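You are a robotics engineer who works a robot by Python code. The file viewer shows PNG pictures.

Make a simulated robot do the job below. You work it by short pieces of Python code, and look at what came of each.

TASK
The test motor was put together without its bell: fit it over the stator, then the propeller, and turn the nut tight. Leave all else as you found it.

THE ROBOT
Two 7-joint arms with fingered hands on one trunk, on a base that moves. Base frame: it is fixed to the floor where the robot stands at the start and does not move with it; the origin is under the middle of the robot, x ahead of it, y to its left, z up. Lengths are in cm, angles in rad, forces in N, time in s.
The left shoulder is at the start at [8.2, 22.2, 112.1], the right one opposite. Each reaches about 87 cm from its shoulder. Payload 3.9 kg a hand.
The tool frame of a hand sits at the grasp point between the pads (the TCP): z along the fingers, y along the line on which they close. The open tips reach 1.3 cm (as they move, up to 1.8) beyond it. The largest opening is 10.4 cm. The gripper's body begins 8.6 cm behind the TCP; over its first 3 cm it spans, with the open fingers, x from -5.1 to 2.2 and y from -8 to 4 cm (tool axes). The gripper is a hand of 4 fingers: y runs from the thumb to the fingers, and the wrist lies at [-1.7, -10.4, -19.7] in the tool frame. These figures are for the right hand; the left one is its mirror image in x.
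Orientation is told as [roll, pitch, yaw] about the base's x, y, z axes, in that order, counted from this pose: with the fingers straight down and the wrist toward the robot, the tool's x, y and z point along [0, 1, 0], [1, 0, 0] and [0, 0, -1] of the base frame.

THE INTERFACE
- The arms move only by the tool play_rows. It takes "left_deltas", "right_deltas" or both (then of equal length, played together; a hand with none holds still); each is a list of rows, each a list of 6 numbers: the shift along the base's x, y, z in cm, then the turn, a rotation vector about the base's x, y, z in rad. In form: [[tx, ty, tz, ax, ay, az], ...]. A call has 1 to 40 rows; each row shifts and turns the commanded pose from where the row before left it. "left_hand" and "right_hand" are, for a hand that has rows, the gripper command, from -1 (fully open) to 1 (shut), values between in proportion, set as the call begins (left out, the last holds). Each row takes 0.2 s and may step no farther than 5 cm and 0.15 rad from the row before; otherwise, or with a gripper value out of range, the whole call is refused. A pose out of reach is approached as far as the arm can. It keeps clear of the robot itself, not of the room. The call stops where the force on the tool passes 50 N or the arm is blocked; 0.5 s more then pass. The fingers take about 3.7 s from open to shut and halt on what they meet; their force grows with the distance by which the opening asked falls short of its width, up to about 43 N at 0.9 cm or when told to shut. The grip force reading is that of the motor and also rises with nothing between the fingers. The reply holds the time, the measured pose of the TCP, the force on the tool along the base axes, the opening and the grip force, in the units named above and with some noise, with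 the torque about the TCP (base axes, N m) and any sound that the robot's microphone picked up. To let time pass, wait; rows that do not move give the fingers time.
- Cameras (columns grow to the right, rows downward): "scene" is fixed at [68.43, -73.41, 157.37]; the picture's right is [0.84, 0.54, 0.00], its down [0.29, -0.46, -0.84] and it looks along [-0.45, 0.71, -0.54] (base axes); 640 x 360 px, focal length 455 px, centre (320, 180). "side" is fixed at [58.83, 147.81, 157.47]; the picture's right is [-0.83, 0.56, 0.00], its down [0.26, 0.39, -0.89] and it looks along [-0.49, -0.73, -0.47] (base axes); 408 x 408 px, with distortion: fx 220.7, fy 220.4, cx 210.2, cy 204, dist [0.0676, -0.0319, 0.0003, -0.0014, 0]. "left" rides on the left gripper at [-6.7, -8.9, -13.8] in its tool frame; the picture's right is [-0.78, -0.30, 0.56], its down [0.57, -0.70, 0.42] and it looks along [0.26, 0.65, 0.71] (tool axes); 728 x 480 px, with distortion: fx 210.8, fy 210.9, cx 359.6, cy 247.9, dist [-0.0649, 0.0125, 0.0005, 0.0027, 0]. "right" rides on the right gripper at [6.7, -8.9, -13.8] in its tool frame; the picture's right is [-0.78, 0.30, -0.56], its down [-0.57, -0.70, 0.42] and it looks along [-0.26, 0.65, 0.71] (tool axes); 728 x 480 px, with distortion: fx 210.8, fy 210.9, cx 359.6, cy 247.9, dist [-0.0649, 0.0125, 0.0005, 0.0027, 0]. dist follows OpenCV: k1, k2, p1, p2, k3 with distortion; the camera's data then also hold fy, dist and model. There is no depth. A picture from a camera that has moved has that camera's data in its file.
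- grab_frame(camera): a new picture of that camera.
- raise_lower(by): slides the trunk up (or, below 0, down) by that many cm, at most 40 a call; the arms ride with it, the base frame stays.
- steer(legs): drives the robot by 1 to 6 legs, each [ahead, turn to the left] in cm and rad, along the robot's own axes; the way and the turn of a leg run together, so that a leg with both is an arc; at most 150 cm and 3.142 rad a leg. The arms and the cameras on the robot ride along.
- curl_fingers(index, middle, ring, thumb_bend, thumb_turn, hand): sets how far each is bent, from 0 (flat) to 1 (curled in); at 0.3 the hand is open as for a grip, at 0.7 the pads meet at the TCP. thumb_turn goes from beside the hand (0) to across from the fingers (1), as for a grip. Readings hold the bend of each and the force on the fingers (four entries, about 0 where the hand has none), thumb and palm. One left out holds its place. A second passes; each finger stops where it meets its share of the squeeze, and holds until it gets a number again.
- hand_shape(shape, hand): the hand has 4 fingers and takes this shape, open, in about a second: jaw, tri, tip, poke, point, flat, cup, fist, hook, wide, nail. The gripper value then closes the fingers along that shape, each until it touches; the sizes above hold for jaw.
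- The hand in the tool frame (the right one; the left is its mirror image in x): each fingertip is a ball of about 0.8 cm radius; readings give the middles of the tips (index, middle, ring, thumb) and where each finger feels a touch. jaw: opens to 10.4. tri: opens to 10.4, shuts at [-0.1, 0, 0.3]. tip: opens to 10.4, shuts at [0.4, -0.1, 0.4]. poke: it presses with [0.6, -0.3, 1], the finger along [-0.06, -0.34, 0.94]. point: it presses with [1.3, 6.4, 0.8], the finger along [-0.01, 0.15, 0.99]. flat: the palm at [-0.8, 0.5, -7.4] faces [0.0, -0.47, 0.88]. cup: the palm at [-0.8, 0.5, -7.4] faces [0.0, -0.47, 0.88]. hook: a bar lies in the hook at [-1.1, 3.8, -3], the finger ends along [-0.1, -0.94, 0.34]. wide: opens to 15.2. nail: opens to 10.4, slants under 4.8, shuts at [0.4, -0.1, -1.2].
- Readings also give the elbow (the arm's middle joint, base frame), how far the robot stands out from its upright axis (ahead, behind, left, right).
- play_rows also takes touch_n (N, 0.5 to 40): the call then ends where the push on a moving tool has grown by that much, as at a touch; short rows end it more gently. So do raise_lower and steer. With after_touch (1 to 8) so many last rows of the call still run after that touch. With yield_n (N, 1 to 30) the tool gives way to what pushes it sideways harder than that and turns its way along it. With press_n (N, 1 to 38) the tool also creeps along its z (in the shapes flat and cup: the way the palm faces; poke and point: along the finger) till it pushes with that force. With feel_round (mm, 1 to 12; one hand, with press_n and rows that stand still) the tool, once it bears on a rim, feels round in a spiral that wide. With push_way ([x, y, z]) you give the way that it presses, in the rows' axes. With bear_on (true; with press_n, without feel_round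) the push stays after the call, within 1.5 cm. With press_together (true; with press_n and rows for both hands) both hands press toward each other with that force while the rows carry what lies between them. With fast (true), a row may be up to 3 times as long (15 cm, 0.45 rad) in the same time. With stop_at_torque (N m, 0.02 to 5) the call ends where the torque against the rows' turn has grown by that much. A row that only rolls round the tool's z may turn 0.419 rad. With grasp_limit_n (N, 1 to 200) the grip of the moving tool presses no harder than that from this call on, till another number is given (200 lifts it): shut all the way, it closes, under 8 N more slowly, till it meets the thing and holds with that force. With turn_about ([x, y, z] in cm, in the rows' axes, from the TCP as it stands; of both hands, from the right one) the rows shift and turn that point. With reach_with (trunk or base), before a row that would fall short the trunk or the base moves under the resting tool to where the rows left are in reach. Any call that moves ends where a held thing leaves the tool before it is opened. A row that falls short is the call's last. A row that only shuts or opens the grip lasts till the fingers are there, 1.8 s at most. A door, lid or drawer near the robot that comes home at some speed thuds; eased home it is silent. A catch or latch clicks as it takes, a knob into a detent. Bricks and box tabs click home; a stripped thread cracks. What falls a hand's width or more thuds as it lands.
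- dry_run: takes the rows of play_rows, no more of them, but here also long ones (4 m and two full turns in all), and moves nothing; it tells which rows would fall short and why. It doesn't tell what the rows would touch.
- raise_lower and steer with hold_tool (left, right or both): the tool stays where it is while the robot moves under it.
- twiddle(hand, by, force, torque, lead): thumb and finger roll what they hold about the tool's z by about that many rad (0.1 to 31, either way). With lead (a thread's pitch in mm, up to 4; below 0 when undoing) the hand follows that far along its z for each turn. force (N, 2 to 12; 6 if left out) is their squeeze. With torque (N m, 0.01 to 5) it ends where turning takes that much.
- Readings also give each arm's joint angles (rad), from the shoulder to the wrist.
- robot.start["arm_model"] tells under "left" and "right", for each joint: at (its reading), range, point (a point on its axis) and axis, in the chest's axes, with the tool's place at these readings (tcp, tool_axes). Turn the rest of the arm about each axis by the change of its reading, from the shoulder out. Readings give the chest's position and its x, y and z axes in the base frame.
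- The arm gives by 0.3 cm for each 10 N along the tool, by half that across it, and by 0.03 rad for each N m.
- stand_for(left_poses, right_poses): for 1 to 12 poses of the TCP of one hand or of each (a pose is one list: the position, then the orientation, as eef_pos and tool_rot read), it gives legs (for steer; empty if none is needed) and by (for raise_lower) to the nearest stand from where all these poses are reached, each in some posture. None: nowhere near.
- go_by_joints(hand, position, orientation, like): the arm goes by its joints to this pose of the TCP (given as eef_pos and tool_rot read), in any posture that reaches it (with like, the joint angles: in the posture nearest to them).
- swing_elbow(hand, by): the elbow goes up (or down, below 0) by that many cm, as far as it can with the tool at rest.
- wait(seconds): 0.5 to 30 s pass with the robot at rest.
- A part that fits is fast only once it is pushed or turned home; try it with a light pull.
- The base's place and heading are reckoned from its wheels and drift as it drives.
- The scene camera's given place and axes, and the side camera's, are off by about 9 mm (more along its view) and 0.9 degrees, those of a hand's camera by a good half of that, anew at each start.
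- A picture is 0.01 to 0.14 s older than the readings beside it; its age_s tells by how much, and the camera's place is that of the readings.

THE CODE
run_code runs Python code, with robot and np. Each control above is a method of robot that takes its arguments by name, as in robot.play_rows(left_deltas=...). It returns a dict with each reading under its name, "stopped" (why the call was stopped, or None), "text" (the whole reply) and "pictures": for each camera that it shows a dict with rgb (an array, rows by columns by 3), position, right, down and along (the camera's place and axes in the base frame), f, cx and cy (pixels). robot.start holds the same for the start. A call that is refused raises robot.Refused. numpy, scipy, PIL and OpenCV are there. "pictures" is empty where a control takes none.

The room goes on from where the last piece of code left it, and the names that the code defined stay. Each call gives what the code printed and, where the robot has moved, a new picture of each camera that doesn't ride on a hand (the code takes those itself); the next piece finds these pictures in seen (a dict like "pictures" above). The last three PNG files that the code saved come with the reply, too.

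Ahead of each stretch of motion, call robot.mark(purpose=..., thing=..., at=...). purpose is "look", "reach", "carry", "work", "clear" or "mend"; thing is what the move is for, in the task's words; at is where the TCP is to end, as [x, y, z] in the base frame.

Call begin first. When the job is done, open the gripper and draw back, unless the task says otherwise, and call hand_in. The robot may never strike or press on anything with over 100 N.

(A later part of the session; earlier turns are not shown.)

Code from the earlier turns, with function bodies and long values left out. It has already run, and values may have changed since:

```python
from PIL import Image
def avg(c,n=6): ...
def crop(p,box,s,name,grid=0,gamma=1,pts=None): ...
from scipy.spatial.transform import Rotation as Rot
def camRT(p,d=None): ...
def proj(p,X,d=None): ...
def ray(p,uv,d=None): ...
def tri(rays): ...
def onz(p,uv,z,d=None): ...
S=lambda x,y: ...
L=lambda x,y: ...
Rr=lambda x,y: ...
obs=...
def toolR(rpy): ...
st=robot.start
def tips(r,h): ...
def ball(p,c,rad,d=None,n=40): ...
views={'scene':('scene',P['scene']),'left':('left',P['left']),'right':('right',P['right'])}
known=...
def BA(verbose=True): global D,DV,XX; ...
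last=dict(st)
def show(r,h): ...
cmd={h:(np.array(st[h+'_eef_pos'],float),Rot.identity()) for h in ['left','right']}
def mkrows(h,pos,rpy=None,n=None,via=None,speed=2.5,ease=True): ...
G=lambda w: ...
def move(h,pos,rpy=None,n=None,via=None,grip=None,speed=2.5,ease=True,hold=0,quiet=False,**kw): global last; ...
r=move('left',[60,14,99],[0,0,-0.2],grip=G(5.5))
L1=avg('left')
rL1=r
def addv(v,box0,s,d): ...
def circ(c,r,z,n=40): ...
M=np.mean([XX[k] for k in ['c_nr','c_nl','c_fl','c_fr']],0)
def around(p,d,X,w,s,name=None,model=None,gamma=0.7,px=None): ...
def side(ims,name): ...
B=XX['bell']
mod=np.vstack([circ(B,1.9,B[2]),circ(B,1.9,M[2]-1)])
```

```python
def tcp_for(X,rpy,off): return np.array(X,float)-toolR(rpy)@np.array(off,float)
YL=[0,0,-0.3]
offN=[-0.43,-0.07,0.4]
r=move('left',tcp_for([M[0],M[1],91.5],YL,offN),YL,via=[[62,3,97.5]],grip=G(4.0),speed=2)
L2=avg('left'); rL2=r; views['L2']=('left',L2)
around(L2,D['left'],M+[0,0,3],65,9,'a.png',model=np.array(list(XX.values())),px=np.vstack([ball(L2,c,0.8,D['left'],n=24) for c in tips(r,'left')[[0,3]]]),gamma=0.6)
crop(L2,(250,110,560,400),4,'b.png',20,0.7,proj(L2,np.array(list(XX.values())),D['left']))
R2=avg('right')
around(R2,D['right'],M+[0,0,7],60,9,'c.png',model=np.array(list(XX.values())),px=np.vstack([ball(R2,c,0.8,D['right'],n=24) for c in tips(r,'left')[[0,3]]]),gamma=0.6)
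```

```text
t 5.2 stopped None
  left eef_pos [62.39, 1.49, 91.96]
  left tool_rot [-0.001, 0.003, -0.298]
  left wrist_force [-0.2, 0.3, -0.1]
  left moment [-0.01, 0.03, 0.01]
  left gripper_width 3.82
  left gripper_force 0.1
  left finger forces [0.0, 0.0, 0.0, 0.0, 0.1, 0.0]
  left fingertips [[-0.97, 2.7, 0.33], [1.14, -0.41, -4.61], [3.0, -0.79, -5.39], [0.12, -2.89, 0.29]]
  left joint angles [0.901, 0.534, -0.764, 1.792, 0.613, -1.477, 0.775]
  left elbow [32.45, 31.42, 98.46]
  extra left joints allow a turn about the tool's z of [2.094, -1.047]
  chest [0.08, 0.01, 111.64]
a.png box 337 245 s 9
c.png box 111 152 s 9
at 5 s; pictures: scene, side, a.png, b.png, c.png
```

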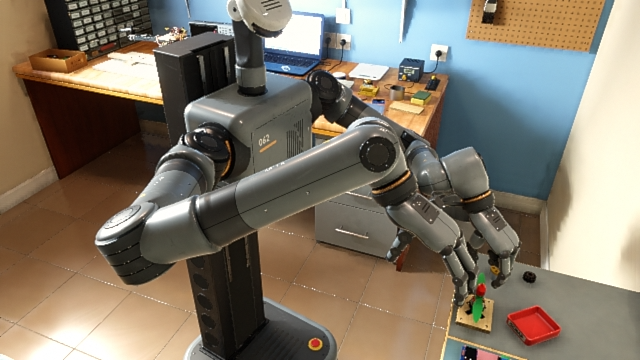

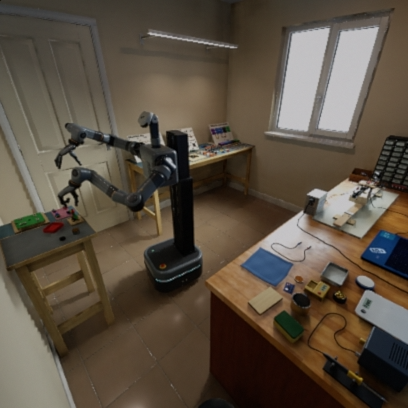

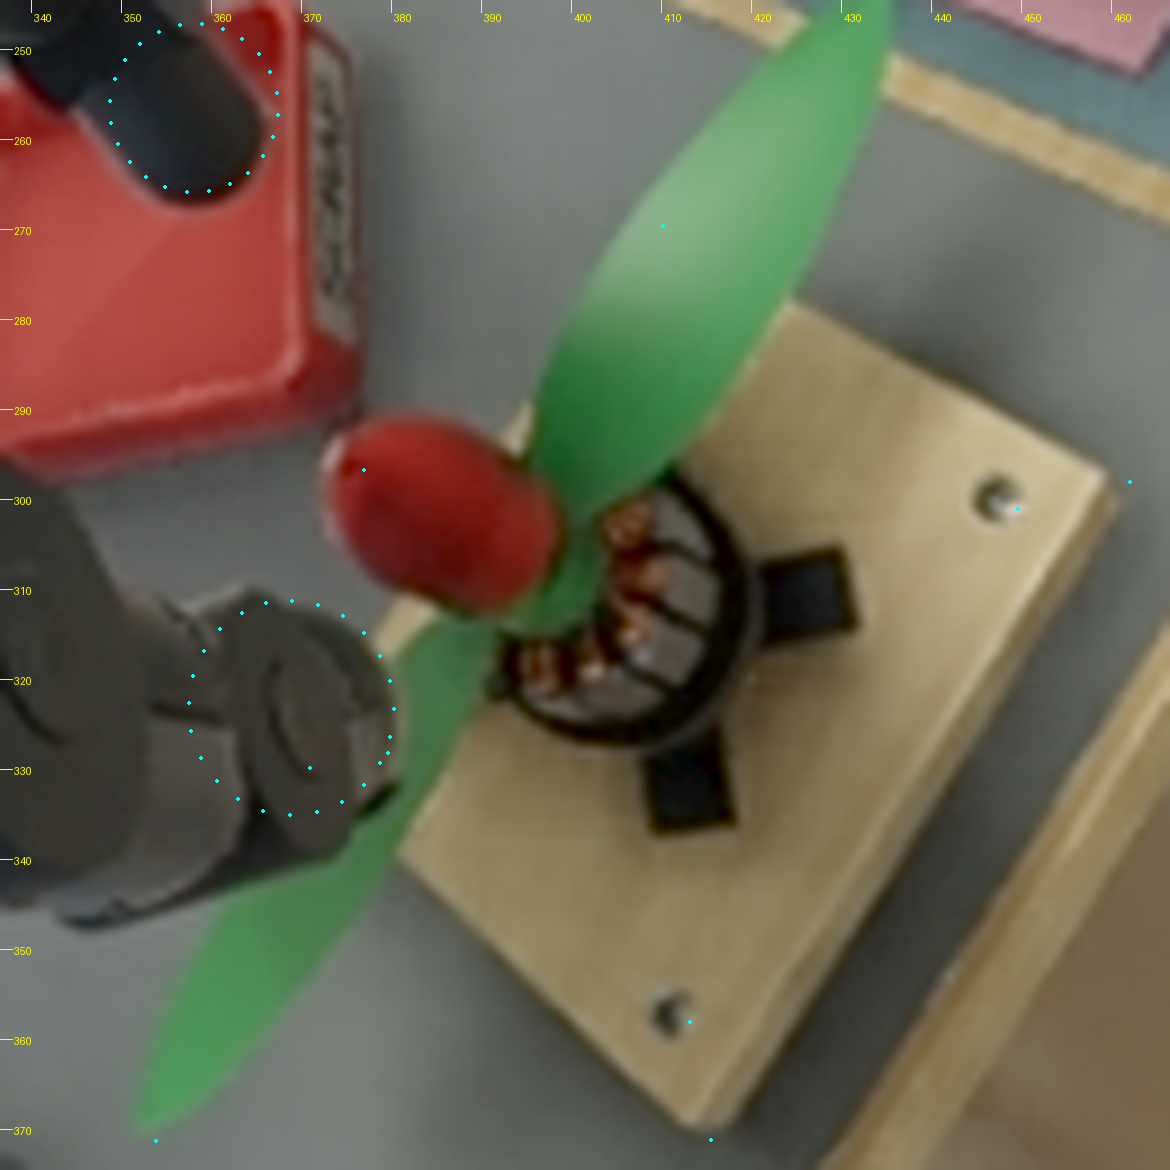

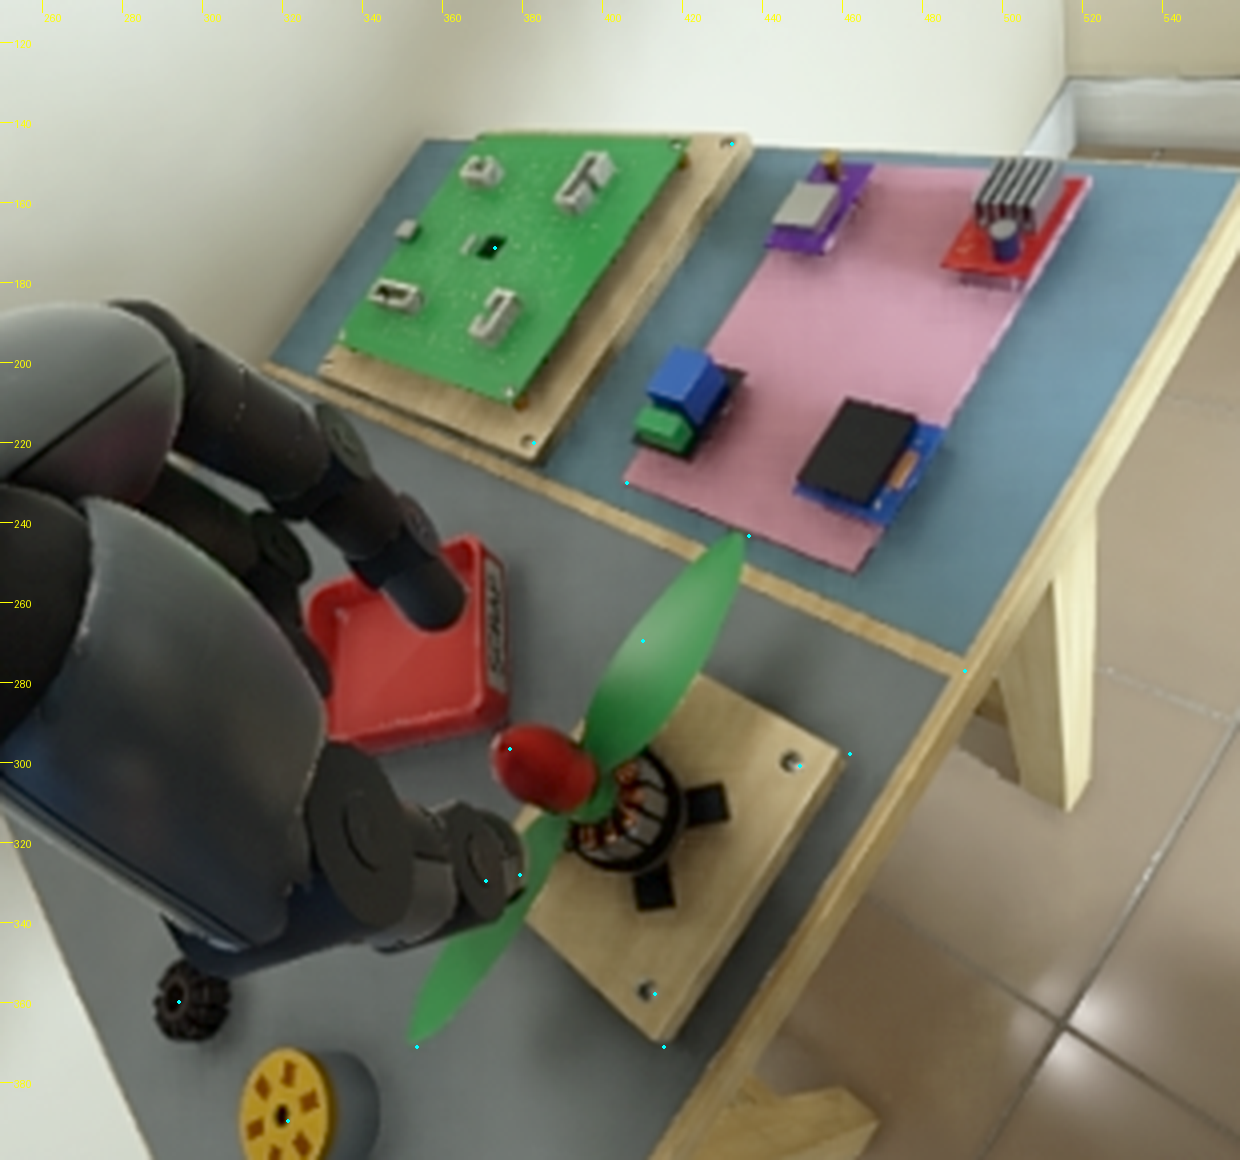

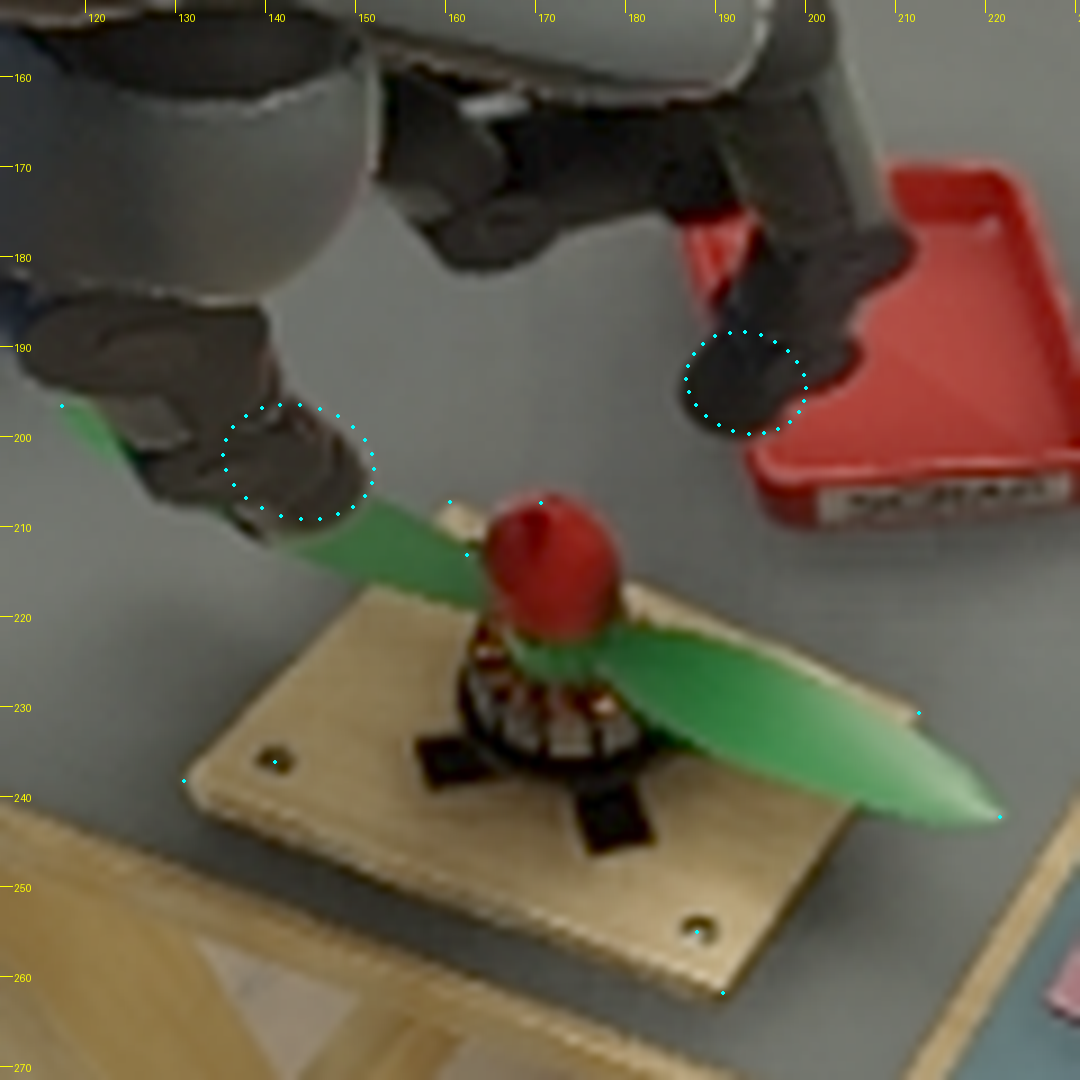

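```python
addv('L2',(337,245),9,{'s_nr':(999,499),'s_nl':(674,1014),'c_nr':(1108,472),'c_nl':(694,1130),'tipL':(140,1133)})
addv('L2',(250,110),4,{'bell':(282,1116),'burnt':(175,998),'b1':(529,441),'b2':(728,143),'chip':(491,247),'pink':(622,481),'tape':(956,665),'tipR':(740,532)})
views['R2']=('right',R2)
addv('R2',(111,152),9,{'s_nr':(699,931),'s_nl':(275,762),'c_nr':(724,990),'c_nl':(184,781),'c_fr':(920,712),'tipR':(1003,817)})
tl=tips(rL2,'left')
known=[(v,X,uv,max(s,1.5)) for v,X,uv,s in known]
known+=[('R2',tl[0],(739/9+110.5,388/9+151.5),1),('R2',tl[3],(297/9+110.5,474/9+151.5),1.5),('L2',tl[0],(190/9+336.5,130/9+244.5),2)]
BA()
M=np.mean([XX[k] for k in ['c_nr','c_nl','c_fl','c_fr']],0); print(M,(XX['s_nr']+XX['s_fl'])/2,(XX['tipL']+XX['tipR'])/2)
def around(p,d,X,w,s,name=None,model=None,gamma=0.7,px=None):
    u=proj(p,X,d)[0].round().astype(int)
    box=(u[0]-w,u[1]-w,u[0]+w,u[1]+w)
    pts=None if model is None else proj(p,model,d)
    if px is not None: pts=px if pts is None else np.vstack([pts,px])
    crop(p,box,s,name or '/tmp/t.bmp',10,gamma,pts)
    print(name,'box',box[0],box[1],'s',s)
    return Image.open(name or '/tmp/t.bmp').copy()
mod=np.vstack([circ(M,0.9,M[2]+5.1),circ(M,0.9,M[2]+6.4),circ(M,0.8,M[2]+3.9),circ(M,1.8,M[2]+1.5),[M+[0,0,8.3]]])
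side([around(views[v][1],DV[v],M+[0,0,4.5],30,10,model=mod,gamma=0.55) for v in ['L2','L1','right']],'a.png')
side([around(views[v][1],DV[v],M+[0,0,4.5],30,10,gamma=0.55) for v in ['L2','L1','right']],'b.png')
side([around(views[v][1],DV[v],M+[0,0,4.5],22,14,model=m,gamma=0.55) for v,m in [('scene',mod),('scene',None),('left',mod)]],'c.png')
```

```text
cost 23.766684415218215 144
scene [ 0.152  0.467 -1.09 ] [-0.347 -0.639  0.054]
left [0.159 0.236 0.839] [0.171 0.178 0.242]
right [-0.025 -0.148  0.076] [ 0.412 -0.201 -0.158]
bell [63.463 15.548 82.527] [0.117 0.102 0.162] {'scene': 0.2, 'left': 0.1, 'right': 0.1, 'L1': 0.1, 'L2': 0.1}
burnt [70.153 18.668 81.73 ] [0.138 0.117 0.173] {'scene': 0.3, 'left': 0.2, 'right': 0.3, 'L1': 0.0, 'L2': 0.2}
s_nr [60.325 -2.643 81.153] [0.106 0.076 0.166] {'scene': 0.2, 'left': 0.2, 'right': 0.1, 'L1': 0.3, 'L2': 0.1, 'R2': 0.0}
s_nl [59.005  4.44  81.152] [0.104 0.084 0.165] {'left': 0.0, 'right': 0.2, 'L1': 0.0, 'L2': 0.2, 'R2': 0.1}
s_fl [64.129  5.402 81.154] [0.132 0.108 0.166] {'scene': 0.0, 'left': 0.0}
c_nr [59.649 -3.723 81.024] [0.105 0.076 0.165] {'scene': 0.9, 'left': 0.3, 'right': 0.1, 'L1': 0.2, 'L2': 0.3, 'R2': 0.2}
c_nl [57.996  5.16  81.018] [0.103 0.087 0.164] {'left': 0.7, 'right': 0.2, 'L1': 0.6, 'L2': 0.1, 'R2': 0.1}
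c_fl [64.88   6.471 81.031] [0.123 0.092 0.164] {'scene': 0.4, 'left': 0.4, 'right': 0.1, 'L1': 0.2}
c_fr [66.511 -2.432 81.029] [0.126 0.084 0.165] {'scene': 0.1, 'right': 0.2, 'L1': 0.2, 'R2': 0.0}
apex [62.279  1.32  89.3  ] [0.177 0.155 0.274] {'scene': 0.5, 'left': 0.2, 'right': 0.2, 'L1': 0.3}
tipL [60.88   8.882 85.429] [0.14 0.13 0.24] {'scene': 0.3, 'left': 0.7, 'right': 0.4, 'L1': 0.0, 'L2': 0.3}
tipR [63.662 -6.16  85.461] [0.145 0.113 0.228] {'scene': 0.3, 'left': 0.4, 'right': 0.5, 'L1': 0.6, 'L2': 0.3, 'R2': 0.2}
b1 [76.216 -5.556 80.803] [0.177 0.097 0.216] {'left': 0.2, 'right': 0.1, 'L1': 0.2, 'L2': 0.1}
b2 [ 78.924 -20.503  80.897] [0.219 0.155 0.256] {'left': 0.2, 'right': 0.2, 'L1': 0.2, 'L2': 0.1}
chip [ 85.075 -11.639  82.112] [0.235 0.124 0.24 ] {'left': 0.1, 'right': 0.3, 'L1': 0.3, 'L2': 0.0}
pink [71.808 -6.429 80.23 ] [0.157 0.092 0.214] {'left': 0.3, 'right': 0.1, 'L1': 0.3, 'L2': 0.1}
tape [59.263 -7.501 79.878] [0.11  0.079 0.195] {'left': 0.3, 'right': 0.3, 'scene': 0.3, 'L1': 0.6, 'L2': 0.5}
[1.2, 1.7, 2.5, 2.7, 0.2, 0.8, 0.4, 0.4, 1.3, 1.0, 0.6, 1.5, 2.2, 0.6, 0.7, 1.9]
[62.259  1.369 81.026] [62.227  1.38  81.154] [62.271  1.361 85.445]
None box 364 276 s 10
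None box 451 209 s 10
None box 143 191 s 10
None box 364 276 s 10
None box 451 209 s 10
None box 143 191 s 10
None box 457 273 s 14
None box 457 273 s 14
None box 564 152 s 14
at 5 s; pictures: a.png, b.png, c.png
```

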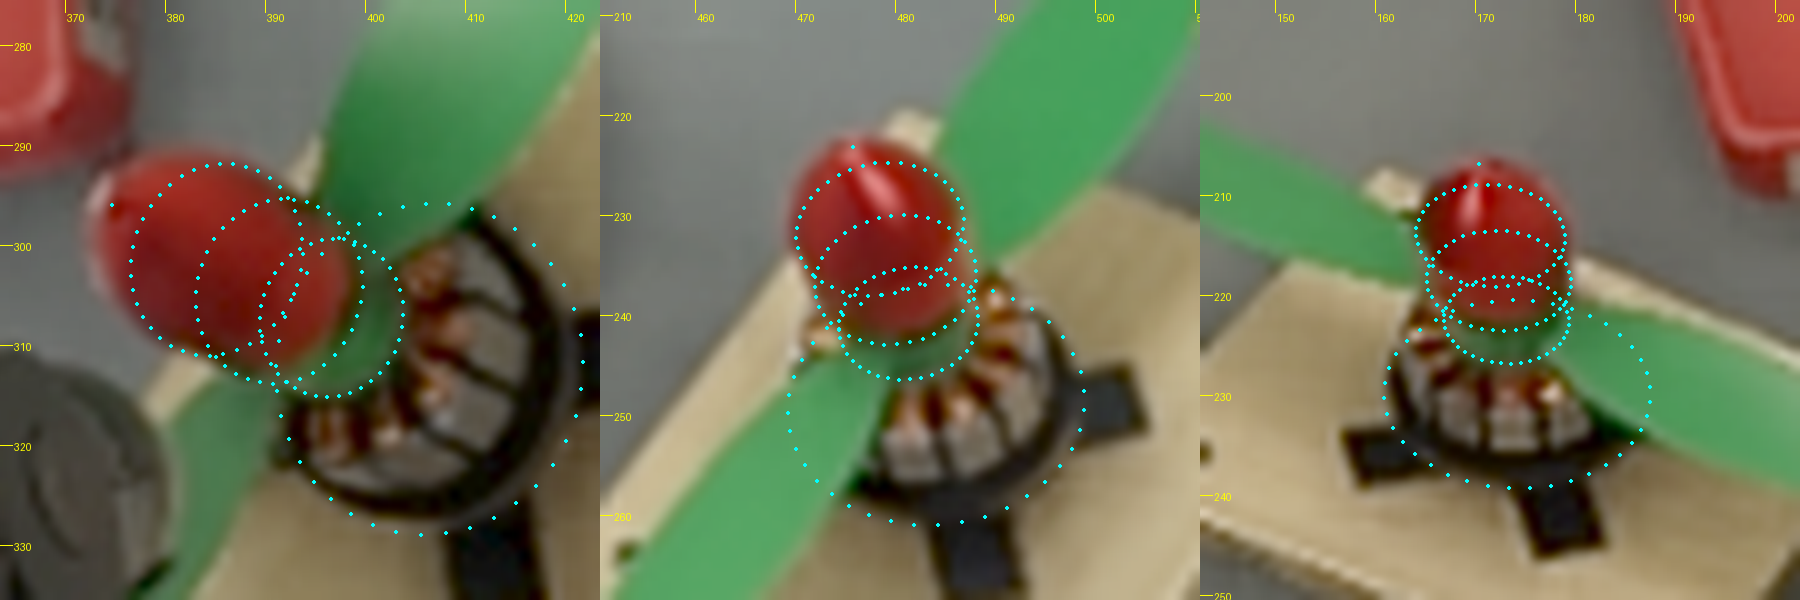

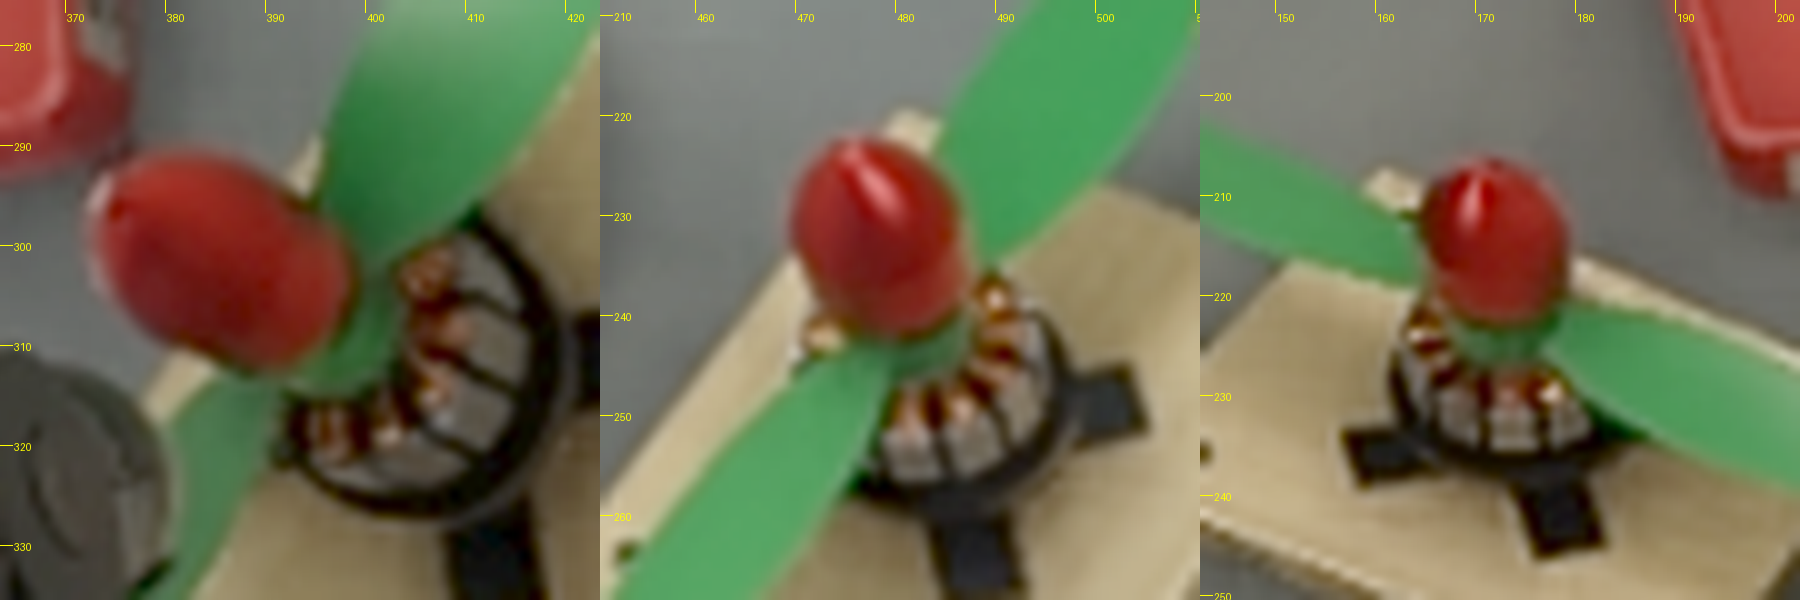

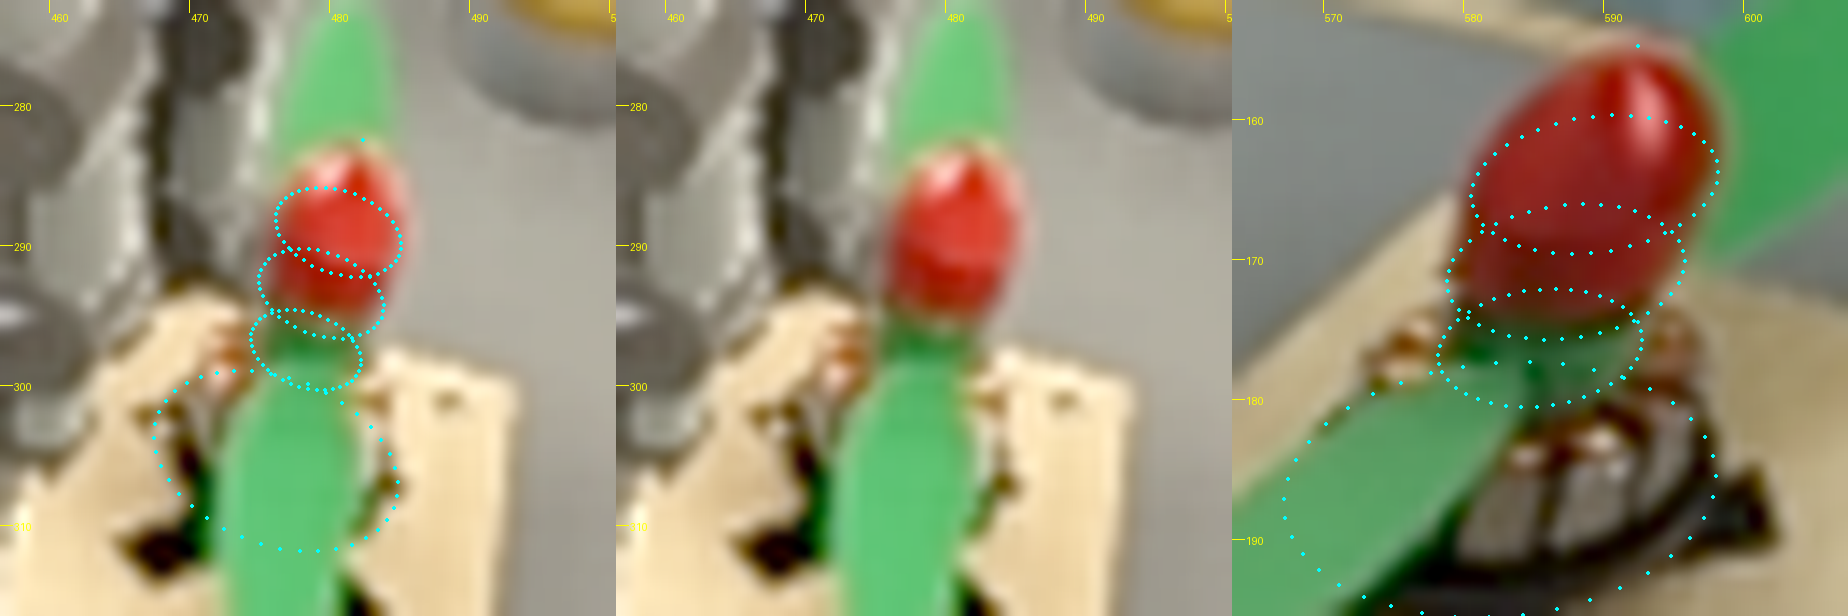

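```python
M=np.array([62.26,1.37,81.03])
T=tcp_for([M[0],M[1],87.1],YL,offN); print(T)
robot.mark(purpose='reach',thing='nut',at=T.tolist())
r=move('left',T,YL,n=5,grip=G(3.0),touch_n=6)
if not r['stopped']:
    r=robot.play_rows(left_deltas=[[0]*6]*3,left_hand=1,grasp_limit_n=6); show(r,'left')
rN0=r
L3=avg('left'); R3=avg('right'); S3=avg('scene')
def trio(L,R,S,z=6,mod=None,name='a.png',X=None,w=35):
    X=M+[0,0,z] if X is None else X
    s=max(4,int(300/w))
    side([around(p,D[c],X,w,s,model=mod,gamma=0.6) for p,c in [(L,'left'),(R,'right'),(S,'scene')] if p is not None],name)
trio(L3,R3,S3)
```

```text
[62.454  1.76  87.5  ]
t 7.4 stopped None
  left eef_pos [62.44, 1.67, 87.68]
  left tool_rot [-0.001, 0.001, -0.298]
  left wrist_force [-0.5, 0.3, -0.2]
  left moment [0.02, 0.0, -0.01]
  left gripper_width 2.82
  left gripper_force 0.1
  left finger forces [0.0, 0.1, 0.0, 0.0, 0.0, 0.0]
  left fingertips [[-0.91, 2.18, 0.45], [1.13, -0.37, -4.57], [3.01, -0.69, -5.29], [-0.06, -2.23, 0.32]]
  left joint angles [0.833, 0.531, -0.806, 1.772, 0.552, -1.396, 0.778]
  left elbow [30.99, 31.75, 96.7]
  extra left joints allow a turn about the tool's z of [2.094, -2.269]
  chest [0.07, 0.01, 111.64]
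t 9.1 stopped None
  left eef_pos [62.33, 1.64, 87.6]
  left tool_rot [-0.001, 0.001, -0.298]
  left wrist_force [1.7, -0.4, 0.0]
  left moment [0.01, -0.03, 0.03]
  left gripper_width 1.42
  left gripper_force 5.6
  left finger forces [6.2, 0.0, 0.0, 0.1, 4.8, 0.1]
  left fingertips [[-0.81, 1.51, 0.42], [1.16, -0.21, -5.54], [3.03, -0.7, -6.11], [0.04, -1.43, 0.32]]
  left joint angles [0.833, 0.529, -0.808, 1.77, 0.55, -1.395, 0.778]
  left elbow [30.93, 31.67, 96.75]
  extra left_mean force [0.62, -0.58, 0.13]
  extra left_touch [[-0.57, 0.98, 0.37], None, None, [-0.02, -0.99, 0.29]]
  extra right_mean force [0.05, 0.19, 0.1]
  extra left joints allow a turn about the tool's z of [2.094, -2.269]
  chest [0.09, -0.02, 111.64]
None box 328 252 s 8
None box 137 180 s 8
None box 445 255 s 8
at 9 s; pictures: scene, side, a.png
```

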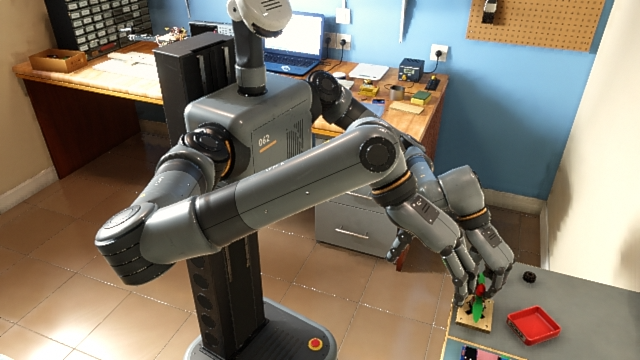

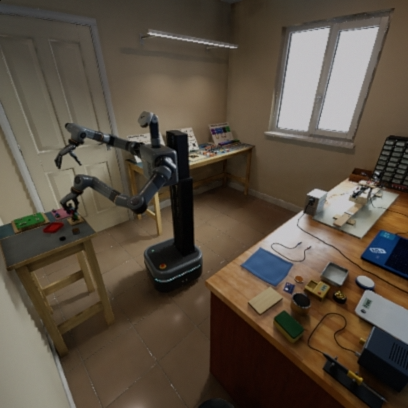

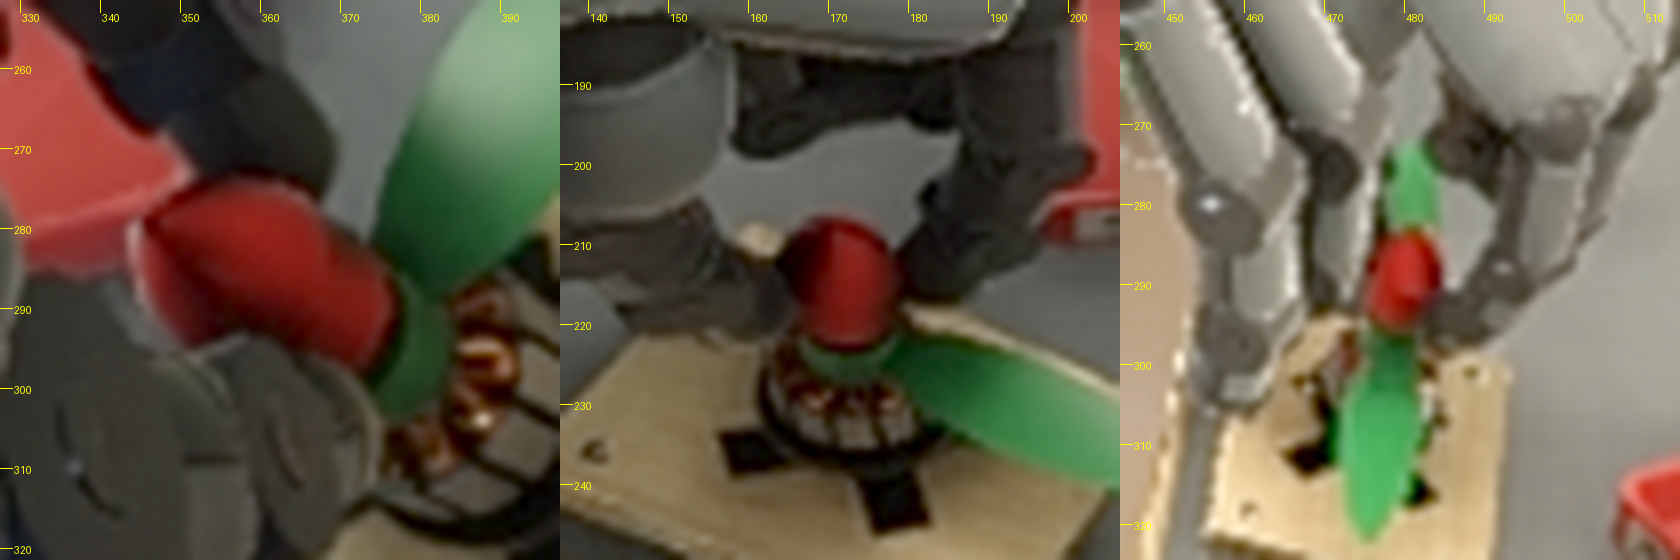

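```python
robot.mark(purpose='work',thing='nut',at=[62.4,1.7,88.2])
r=robot.twiddle(hand='left',by=-6.28,force=8,lead=-1.0); show(r,'left'); print(r['text'][-600:])
L4=avg('left'); R4=avg('right'); S4=avg('scene'); rN1=r
trio(L4,R4,S4)
```

```text
t 28.9 stopped the grip shut on nothing
  left eef_pos [62.1, 0.57, 88.7]
  left tool_rot [-0.013, -0.003, -0.515]
  left wrist_force [-3.6, -2.9, 1.4]
  left moment [-0.03, 0.0, 0.01]
  left gripper_width 0.27
  left gripper_force 7.9
  left finger forces [5.3, 0.0, 0.0, 0.0, 5.6, 0.0]
  left fingertips [[-0.69, -0.14, 0.18], [1.1, -0.2, -5.61], [3.02, -0.53, -6.47], [-0.03, -1.27, 0.13]]
  left joint angles [0.667, 0.154, -0.442, 1.702, 0.374, -1.525, 0.236]
  left elbow [28.24, 23.14, 90.61]
  extra left_mean force [-1.71, -1.64, 0.29]
  extra left_touch [[-0.13, -0.21, 0.43], None, None, [0.16, -0.67, 0.27]]
  extra right_mean force [-0.04, -0.13, 0.11]
  extra fingers rolled -2.426
  extra strokes 4
  chest [0.01, -0.06, 111.64]
 [0.3, 0.3, 0.3, 0.3, 0.98]
right_finger forces: [0.0, 0.1, 0.0, 0.0, 0.0, 0.1]
right_fingertips: [[1.22, 5.92, 0.32], [-1.14, 6.05, 0.37], [-3.5, 5.95, 0.0], [0.06, -6.0, 0.09]]
right_joint angles: [1.18, 1.405, -0.66, 1.784, -1.77, 1.457, -2.494]
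right_elbow: [23.44, -46.49, 116.86]
trunk travel left (down, up): [-56.9, 37.1]
robot x, y, heading: [0.03, -0.22, -0.007]
stands out: [67.6, 23.5, 29.6, 53.9]
chest position: [0.01, -0.06, 111.64]
chest axes: [[1.0, -0.0001, 0.0008], [0.0001, 1.0, 0.0005], [-0.0008, -0.0005, 1.0]]
fingers rolled: -2.426
strokes: 4
stopped: the grip shut on nothing
None box 327 263 s 8
None box 137 181 s 8
None box 445 255 s 8
at 29 s; pictures: scene, side, a.png
```

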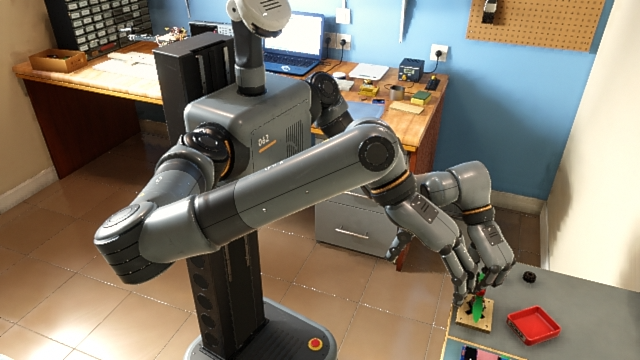

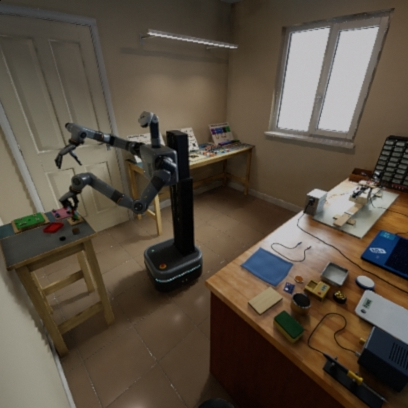

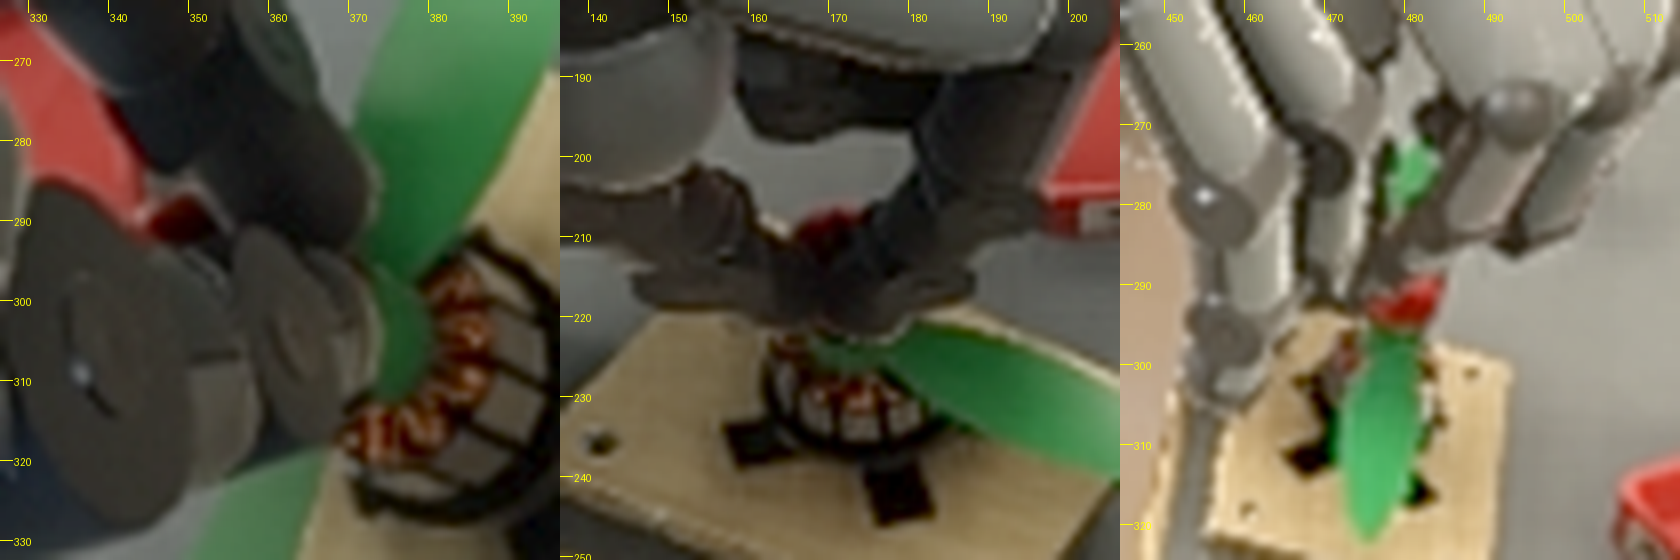

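```python
def sync(r,h): cmd[h]=(np.array(r[h+'_eef_pos'],float),Rot.from_euler('xyz',r[h+'_tool_rot']))
sync(r,'left')
offT=[0.1,0.15,0.38]
Y0=[0,0,-1.4]
T=tcp_for([M[0],M[1],87.0],Y0,offT); print(T)
rows,_=mkrows('left',T+[0,0,4.2],Y0,via=[[62.1,0.6,91.5]])
print(robot.dry_run(left_deltas=rows+[[0,0,-4.2,0,0,0]]+[[0,0,0,0,0,0.3]]*8)['text'])
robot.mark(purpose='mend',thing='nut',at=T.tolist())
r=robot.play_rows(left_deltas=[[0]*6],left_hand=G(4.0))
r=move('left',T+[0,0,4.2],Y0,via=[[62.1,0.6,91.5]])
r=robot.hand_shape(shape='tri',hand='left'); show(r,'left')
L5=avg('left'); R5=avg('right'); S5=avg('scene'); rL5=r
mod=np.vstack([circ(M,0.9,86.4),circ(M,0.9,87.7),circ(M,0.8,84.9),[[M[0],M[1],89.3]]])
trio(L5,R5,S5,mod=mod)
around(L5,D['left'],M+[0,0,3],65,9,'b.png',model=np.array(list(XX.values())),gamma=0.6)
```

```text
[62.136  1.501 87.38 ]
every row is in reach
left fingertips at the last pose, as now bent (base frame): [[62.9, 1.3, 87.1], [61.3, 2.2, 93.0], [59.5, 3.0, 93.7], [61.6, 0.7, 87.1]]
t 33.1 stopped None
  left eef_pos [62.36, 1.89, 91.39]
  left tool_rot [0.001, 0.002, -1.401]
  left wrist_force [0.3, -0.4, 0.6]
  left moment [-0.04, -0.03, 0.01]
  left gripper_width 4.12
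  left gripper_force 0.0
  left finger forces [0.0, 0.0, 0.1, 0.1, 0.1, 0.0]
  left fingertips [[-0.93, 2.66, 0.44], [1.14, -0.33, -4.6], [3.04, -0.68, -5.4], [-0.02, -2.96, 0.26]]
  left joint angles [0.895, 0.304, -0.347, 1.473, 1.101, -1.623, -0.6]
  left elbow [32.71, 25.7, 96.86]
  extra left joints allow a turn about the tool's z of [1.047, -2.269]
  chest [-0.13, -0.12, 111.62]
t 34.0 stopped None
  left eef_pos [62.35, 1.87, 91.37]
  left tool_rot [-0.002, 0.001, -1.398]
  left wrist_force [0.2, 0.3, 0.4]
  left moment [0.01, 0.01, -0.03]
  left gripper_width 10.06
  left gripper_force 0.1
  left finger forces [0.1, 0.0, 0.1, 0.0, 0.1, 0.0]
  left fingertips [[-1.24, 5.84, 0.23], [1.14, 5.72, 0.36], [3.04, -0.68, -5.4], [-0.01, -6.07, 0.18]]
  left joint angles [0.894, 0.304, -0.347, 1.473, 1.101, -1.623, -0.599]
  left elbow [32.71, 25.7, 96.86]
  chest [-0.13, -0.12, 111.62]
None box 347 262 s 8
None box 137 181 s 8
None box 445 255 s 8
b.png box 330 239 s 9
at 34 s; pictures: scene, side, a.png, b.png
```

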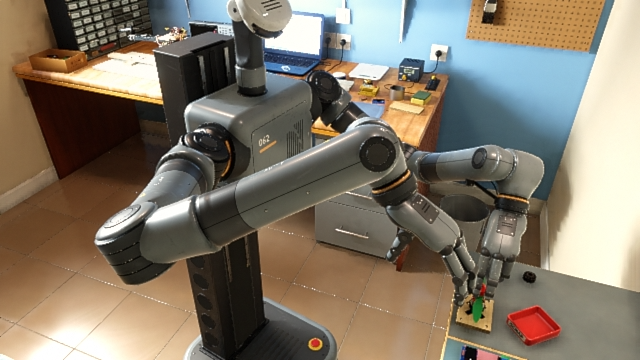

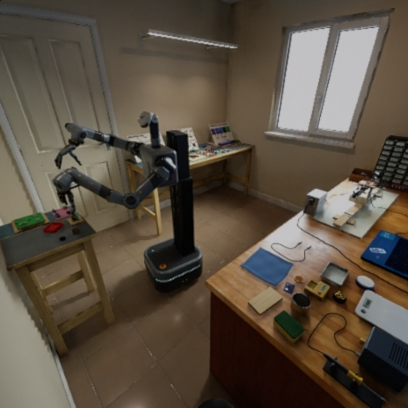

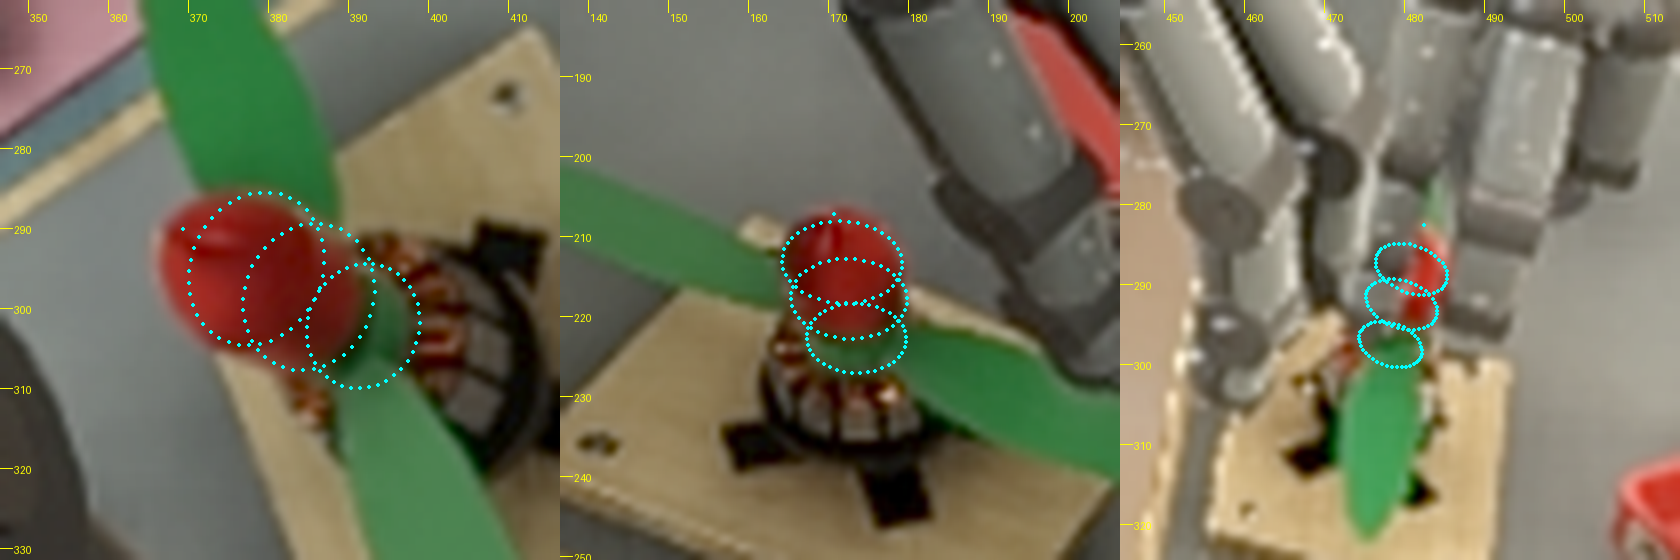

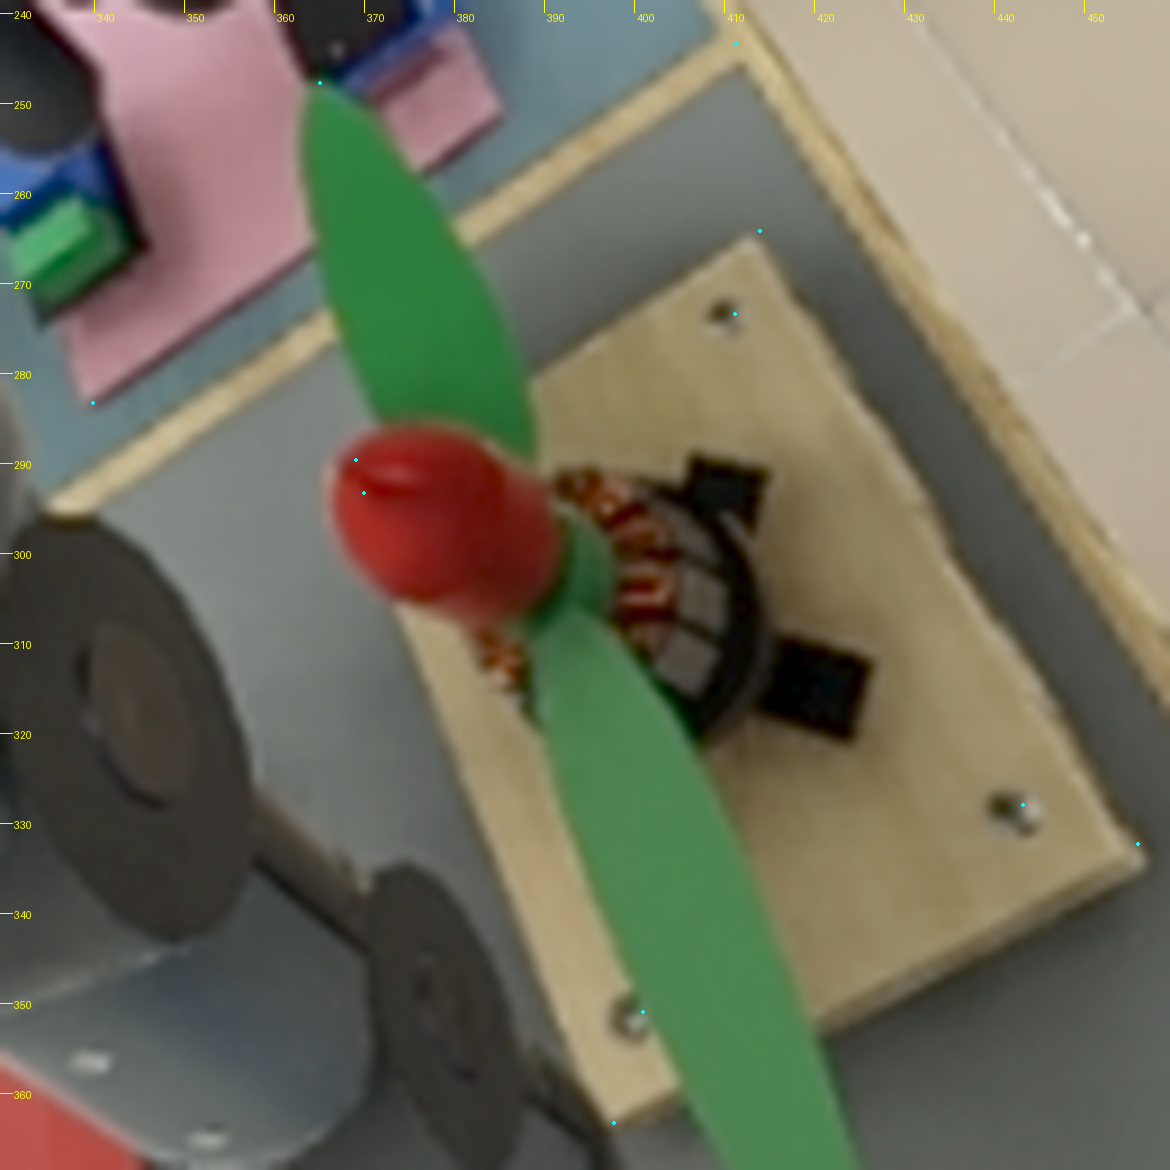

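```python
views['L5']=('left',L5)
addv('L5',(330,239),9,{'s_nr':(725,319),'s_nl':(1016,814),'s_fl':(634,1020),'c_nr':(750,235),'c_nl':(1140,858),'c_fl':(608,1130),'tipR':(316,84),'pink':(84,408),'tape':(722,50)})
BA()
Mv=np.mean([XX[k] for k in ['c_nr','c_nl','c_fl','c_fr']],0); print(Mv,(XX['s_nr']+XX['s_fl'])/2,(XX['tipL']+XX['tipR'])/2)
```

```text
cost 28.64248605659934 162
scene [ 0.108  0.384 -1.114] [-0.251 -0.67   0.123]
left [0.152 0.236 0.922] [0.124 0.156 0.285]
right [-0.046 -0.13   0.092] [ 0.342 -0.27  -0.171]
bell [63.541 15.542 82.487] [0.077 0.075 0.141] {'scene': 0.2, 'left': 0.0, 'right': 0.1, 'L1': 0.1, 'L2': 0.1}
burnt [70.231 18.663 81.693] [0.097 0.093 0.157] {'scene': 0.2, 'left': 0.2, 'right': 0.3, 'L1': 0.0, 'L2': 0.2}
s_nr [60.412 -2.658 81.127] [0.062 0.055 0.124] {'scene': 0.2, 'left': 0.2, 'right': 0.1, 'L1': 0.3, 'L2': 0.1, 'R2': 0.1, 'L5': 0.4}
s_nl [59.084  4.433 81.123] [0.059 0.052 0.124] {'left': 0.0, 'right': 0.2, 'L1': 0.0, 'L2': 0.1, 'R2': 0.1, 'L5': 0.1}
s_fl [64.218  5.391 81.126] [0.076 0.064 0.126] {'scene': 0.0, 'left': 0.0, 'L5': 0.0}
c_nr [59.737 -3.741 80.989] [0.062 0.056 0.124] {'scene': 0.9, 'left': 0.3, 'right': 0.2, 'L1': 0.2, 'L2': 0.3, 'R2': 0.2, 'L5': 0.4}
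c_nl [58.064  5.173 80.972] [0.059 0.054 0.124] {'left': 0.7, 'right': 0.3, 'L1': 0.7, 'L2': 0.2, 'R2': 0.2, 'L5': 0.8}
c_fl [64.955  6.461 80.991] [0.072 0.06  0.125] {'scene': 0.4, 'left': 0.3, 'right': 0.1, 'L1': 0.3, 'L5': 0.1}
c_fr [66.597 -2.439 80.99 ] [0.082 0.069 0.126] {'scene': 0.1, 'right': 0.2, 'L1': 0.3, 'R2': 0.1}
apex [62.351  1.32  89.269] [0.161 0.146 0.259] {'scene': 0.6, 'left': 0.1, 'right': 0.2, 'L1': 0.3}
tipL [60.956  8.878 85.391] [0.115 0.114 0.225] {'scene': 0.3, 'left': 0.8, 'right': 0.4, 'L1': 0.0, 'L2': 0.2}
tipR [63.729 -6.169 85.442] [0.113 0.104 0.192] {'scene': 0.3, 'left': 0.3, 'right': 0.5, 'L1': 0.7, 'L2': 0.4, 'R2': 0.2, 'L5': 0.4}
b1 [76.302 -5.567 80.782] [0.138 0.087 0.188] {'left': 0.2, 'right': 0.1, 'L1': 0.2, 'L2': 0.1}
b2 [ 79.015 -20.521  80.888] [0.181 0.152 0.219] {'left': 0.2, 'right': 0.2, 'L1': 0.2, 'L2': 0.1}
chip [ 85.169 -11.653  82.098] [0.2   0.12  0.214] {'left': 0.1, 'right': 0.3, 'L1': 0.3, 'L2': 0.0}
pink [71.897 -6.44  80.216] [0.113 0.082 0.175] {'left': 0.2, 'right': 0.1, 'L1': 0.3, 'L2': 0.0, 'L5': 0.2}
tape [59.362 -7.52  79.856] [0.067 0.065 0.145] {'left': 0.4, 'right': 0.3, 'scene': 0.3, 'L1': 0.7, 'L2': 0.3, 'L5': 0.7}
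[1.3, 1.7, 2.5, 3.0, 0.1, 0.7, 0.5, 0.6, 1.5, 0.9, 0.7, 1.5, 2.1, 0.3, 0.8, 1.7]
[62.338  1.363 80.986] [62.315  1.367 81.127] [62.342  1.355 85.416]
at 34 s; pictures: none, as the robot has not moved
```

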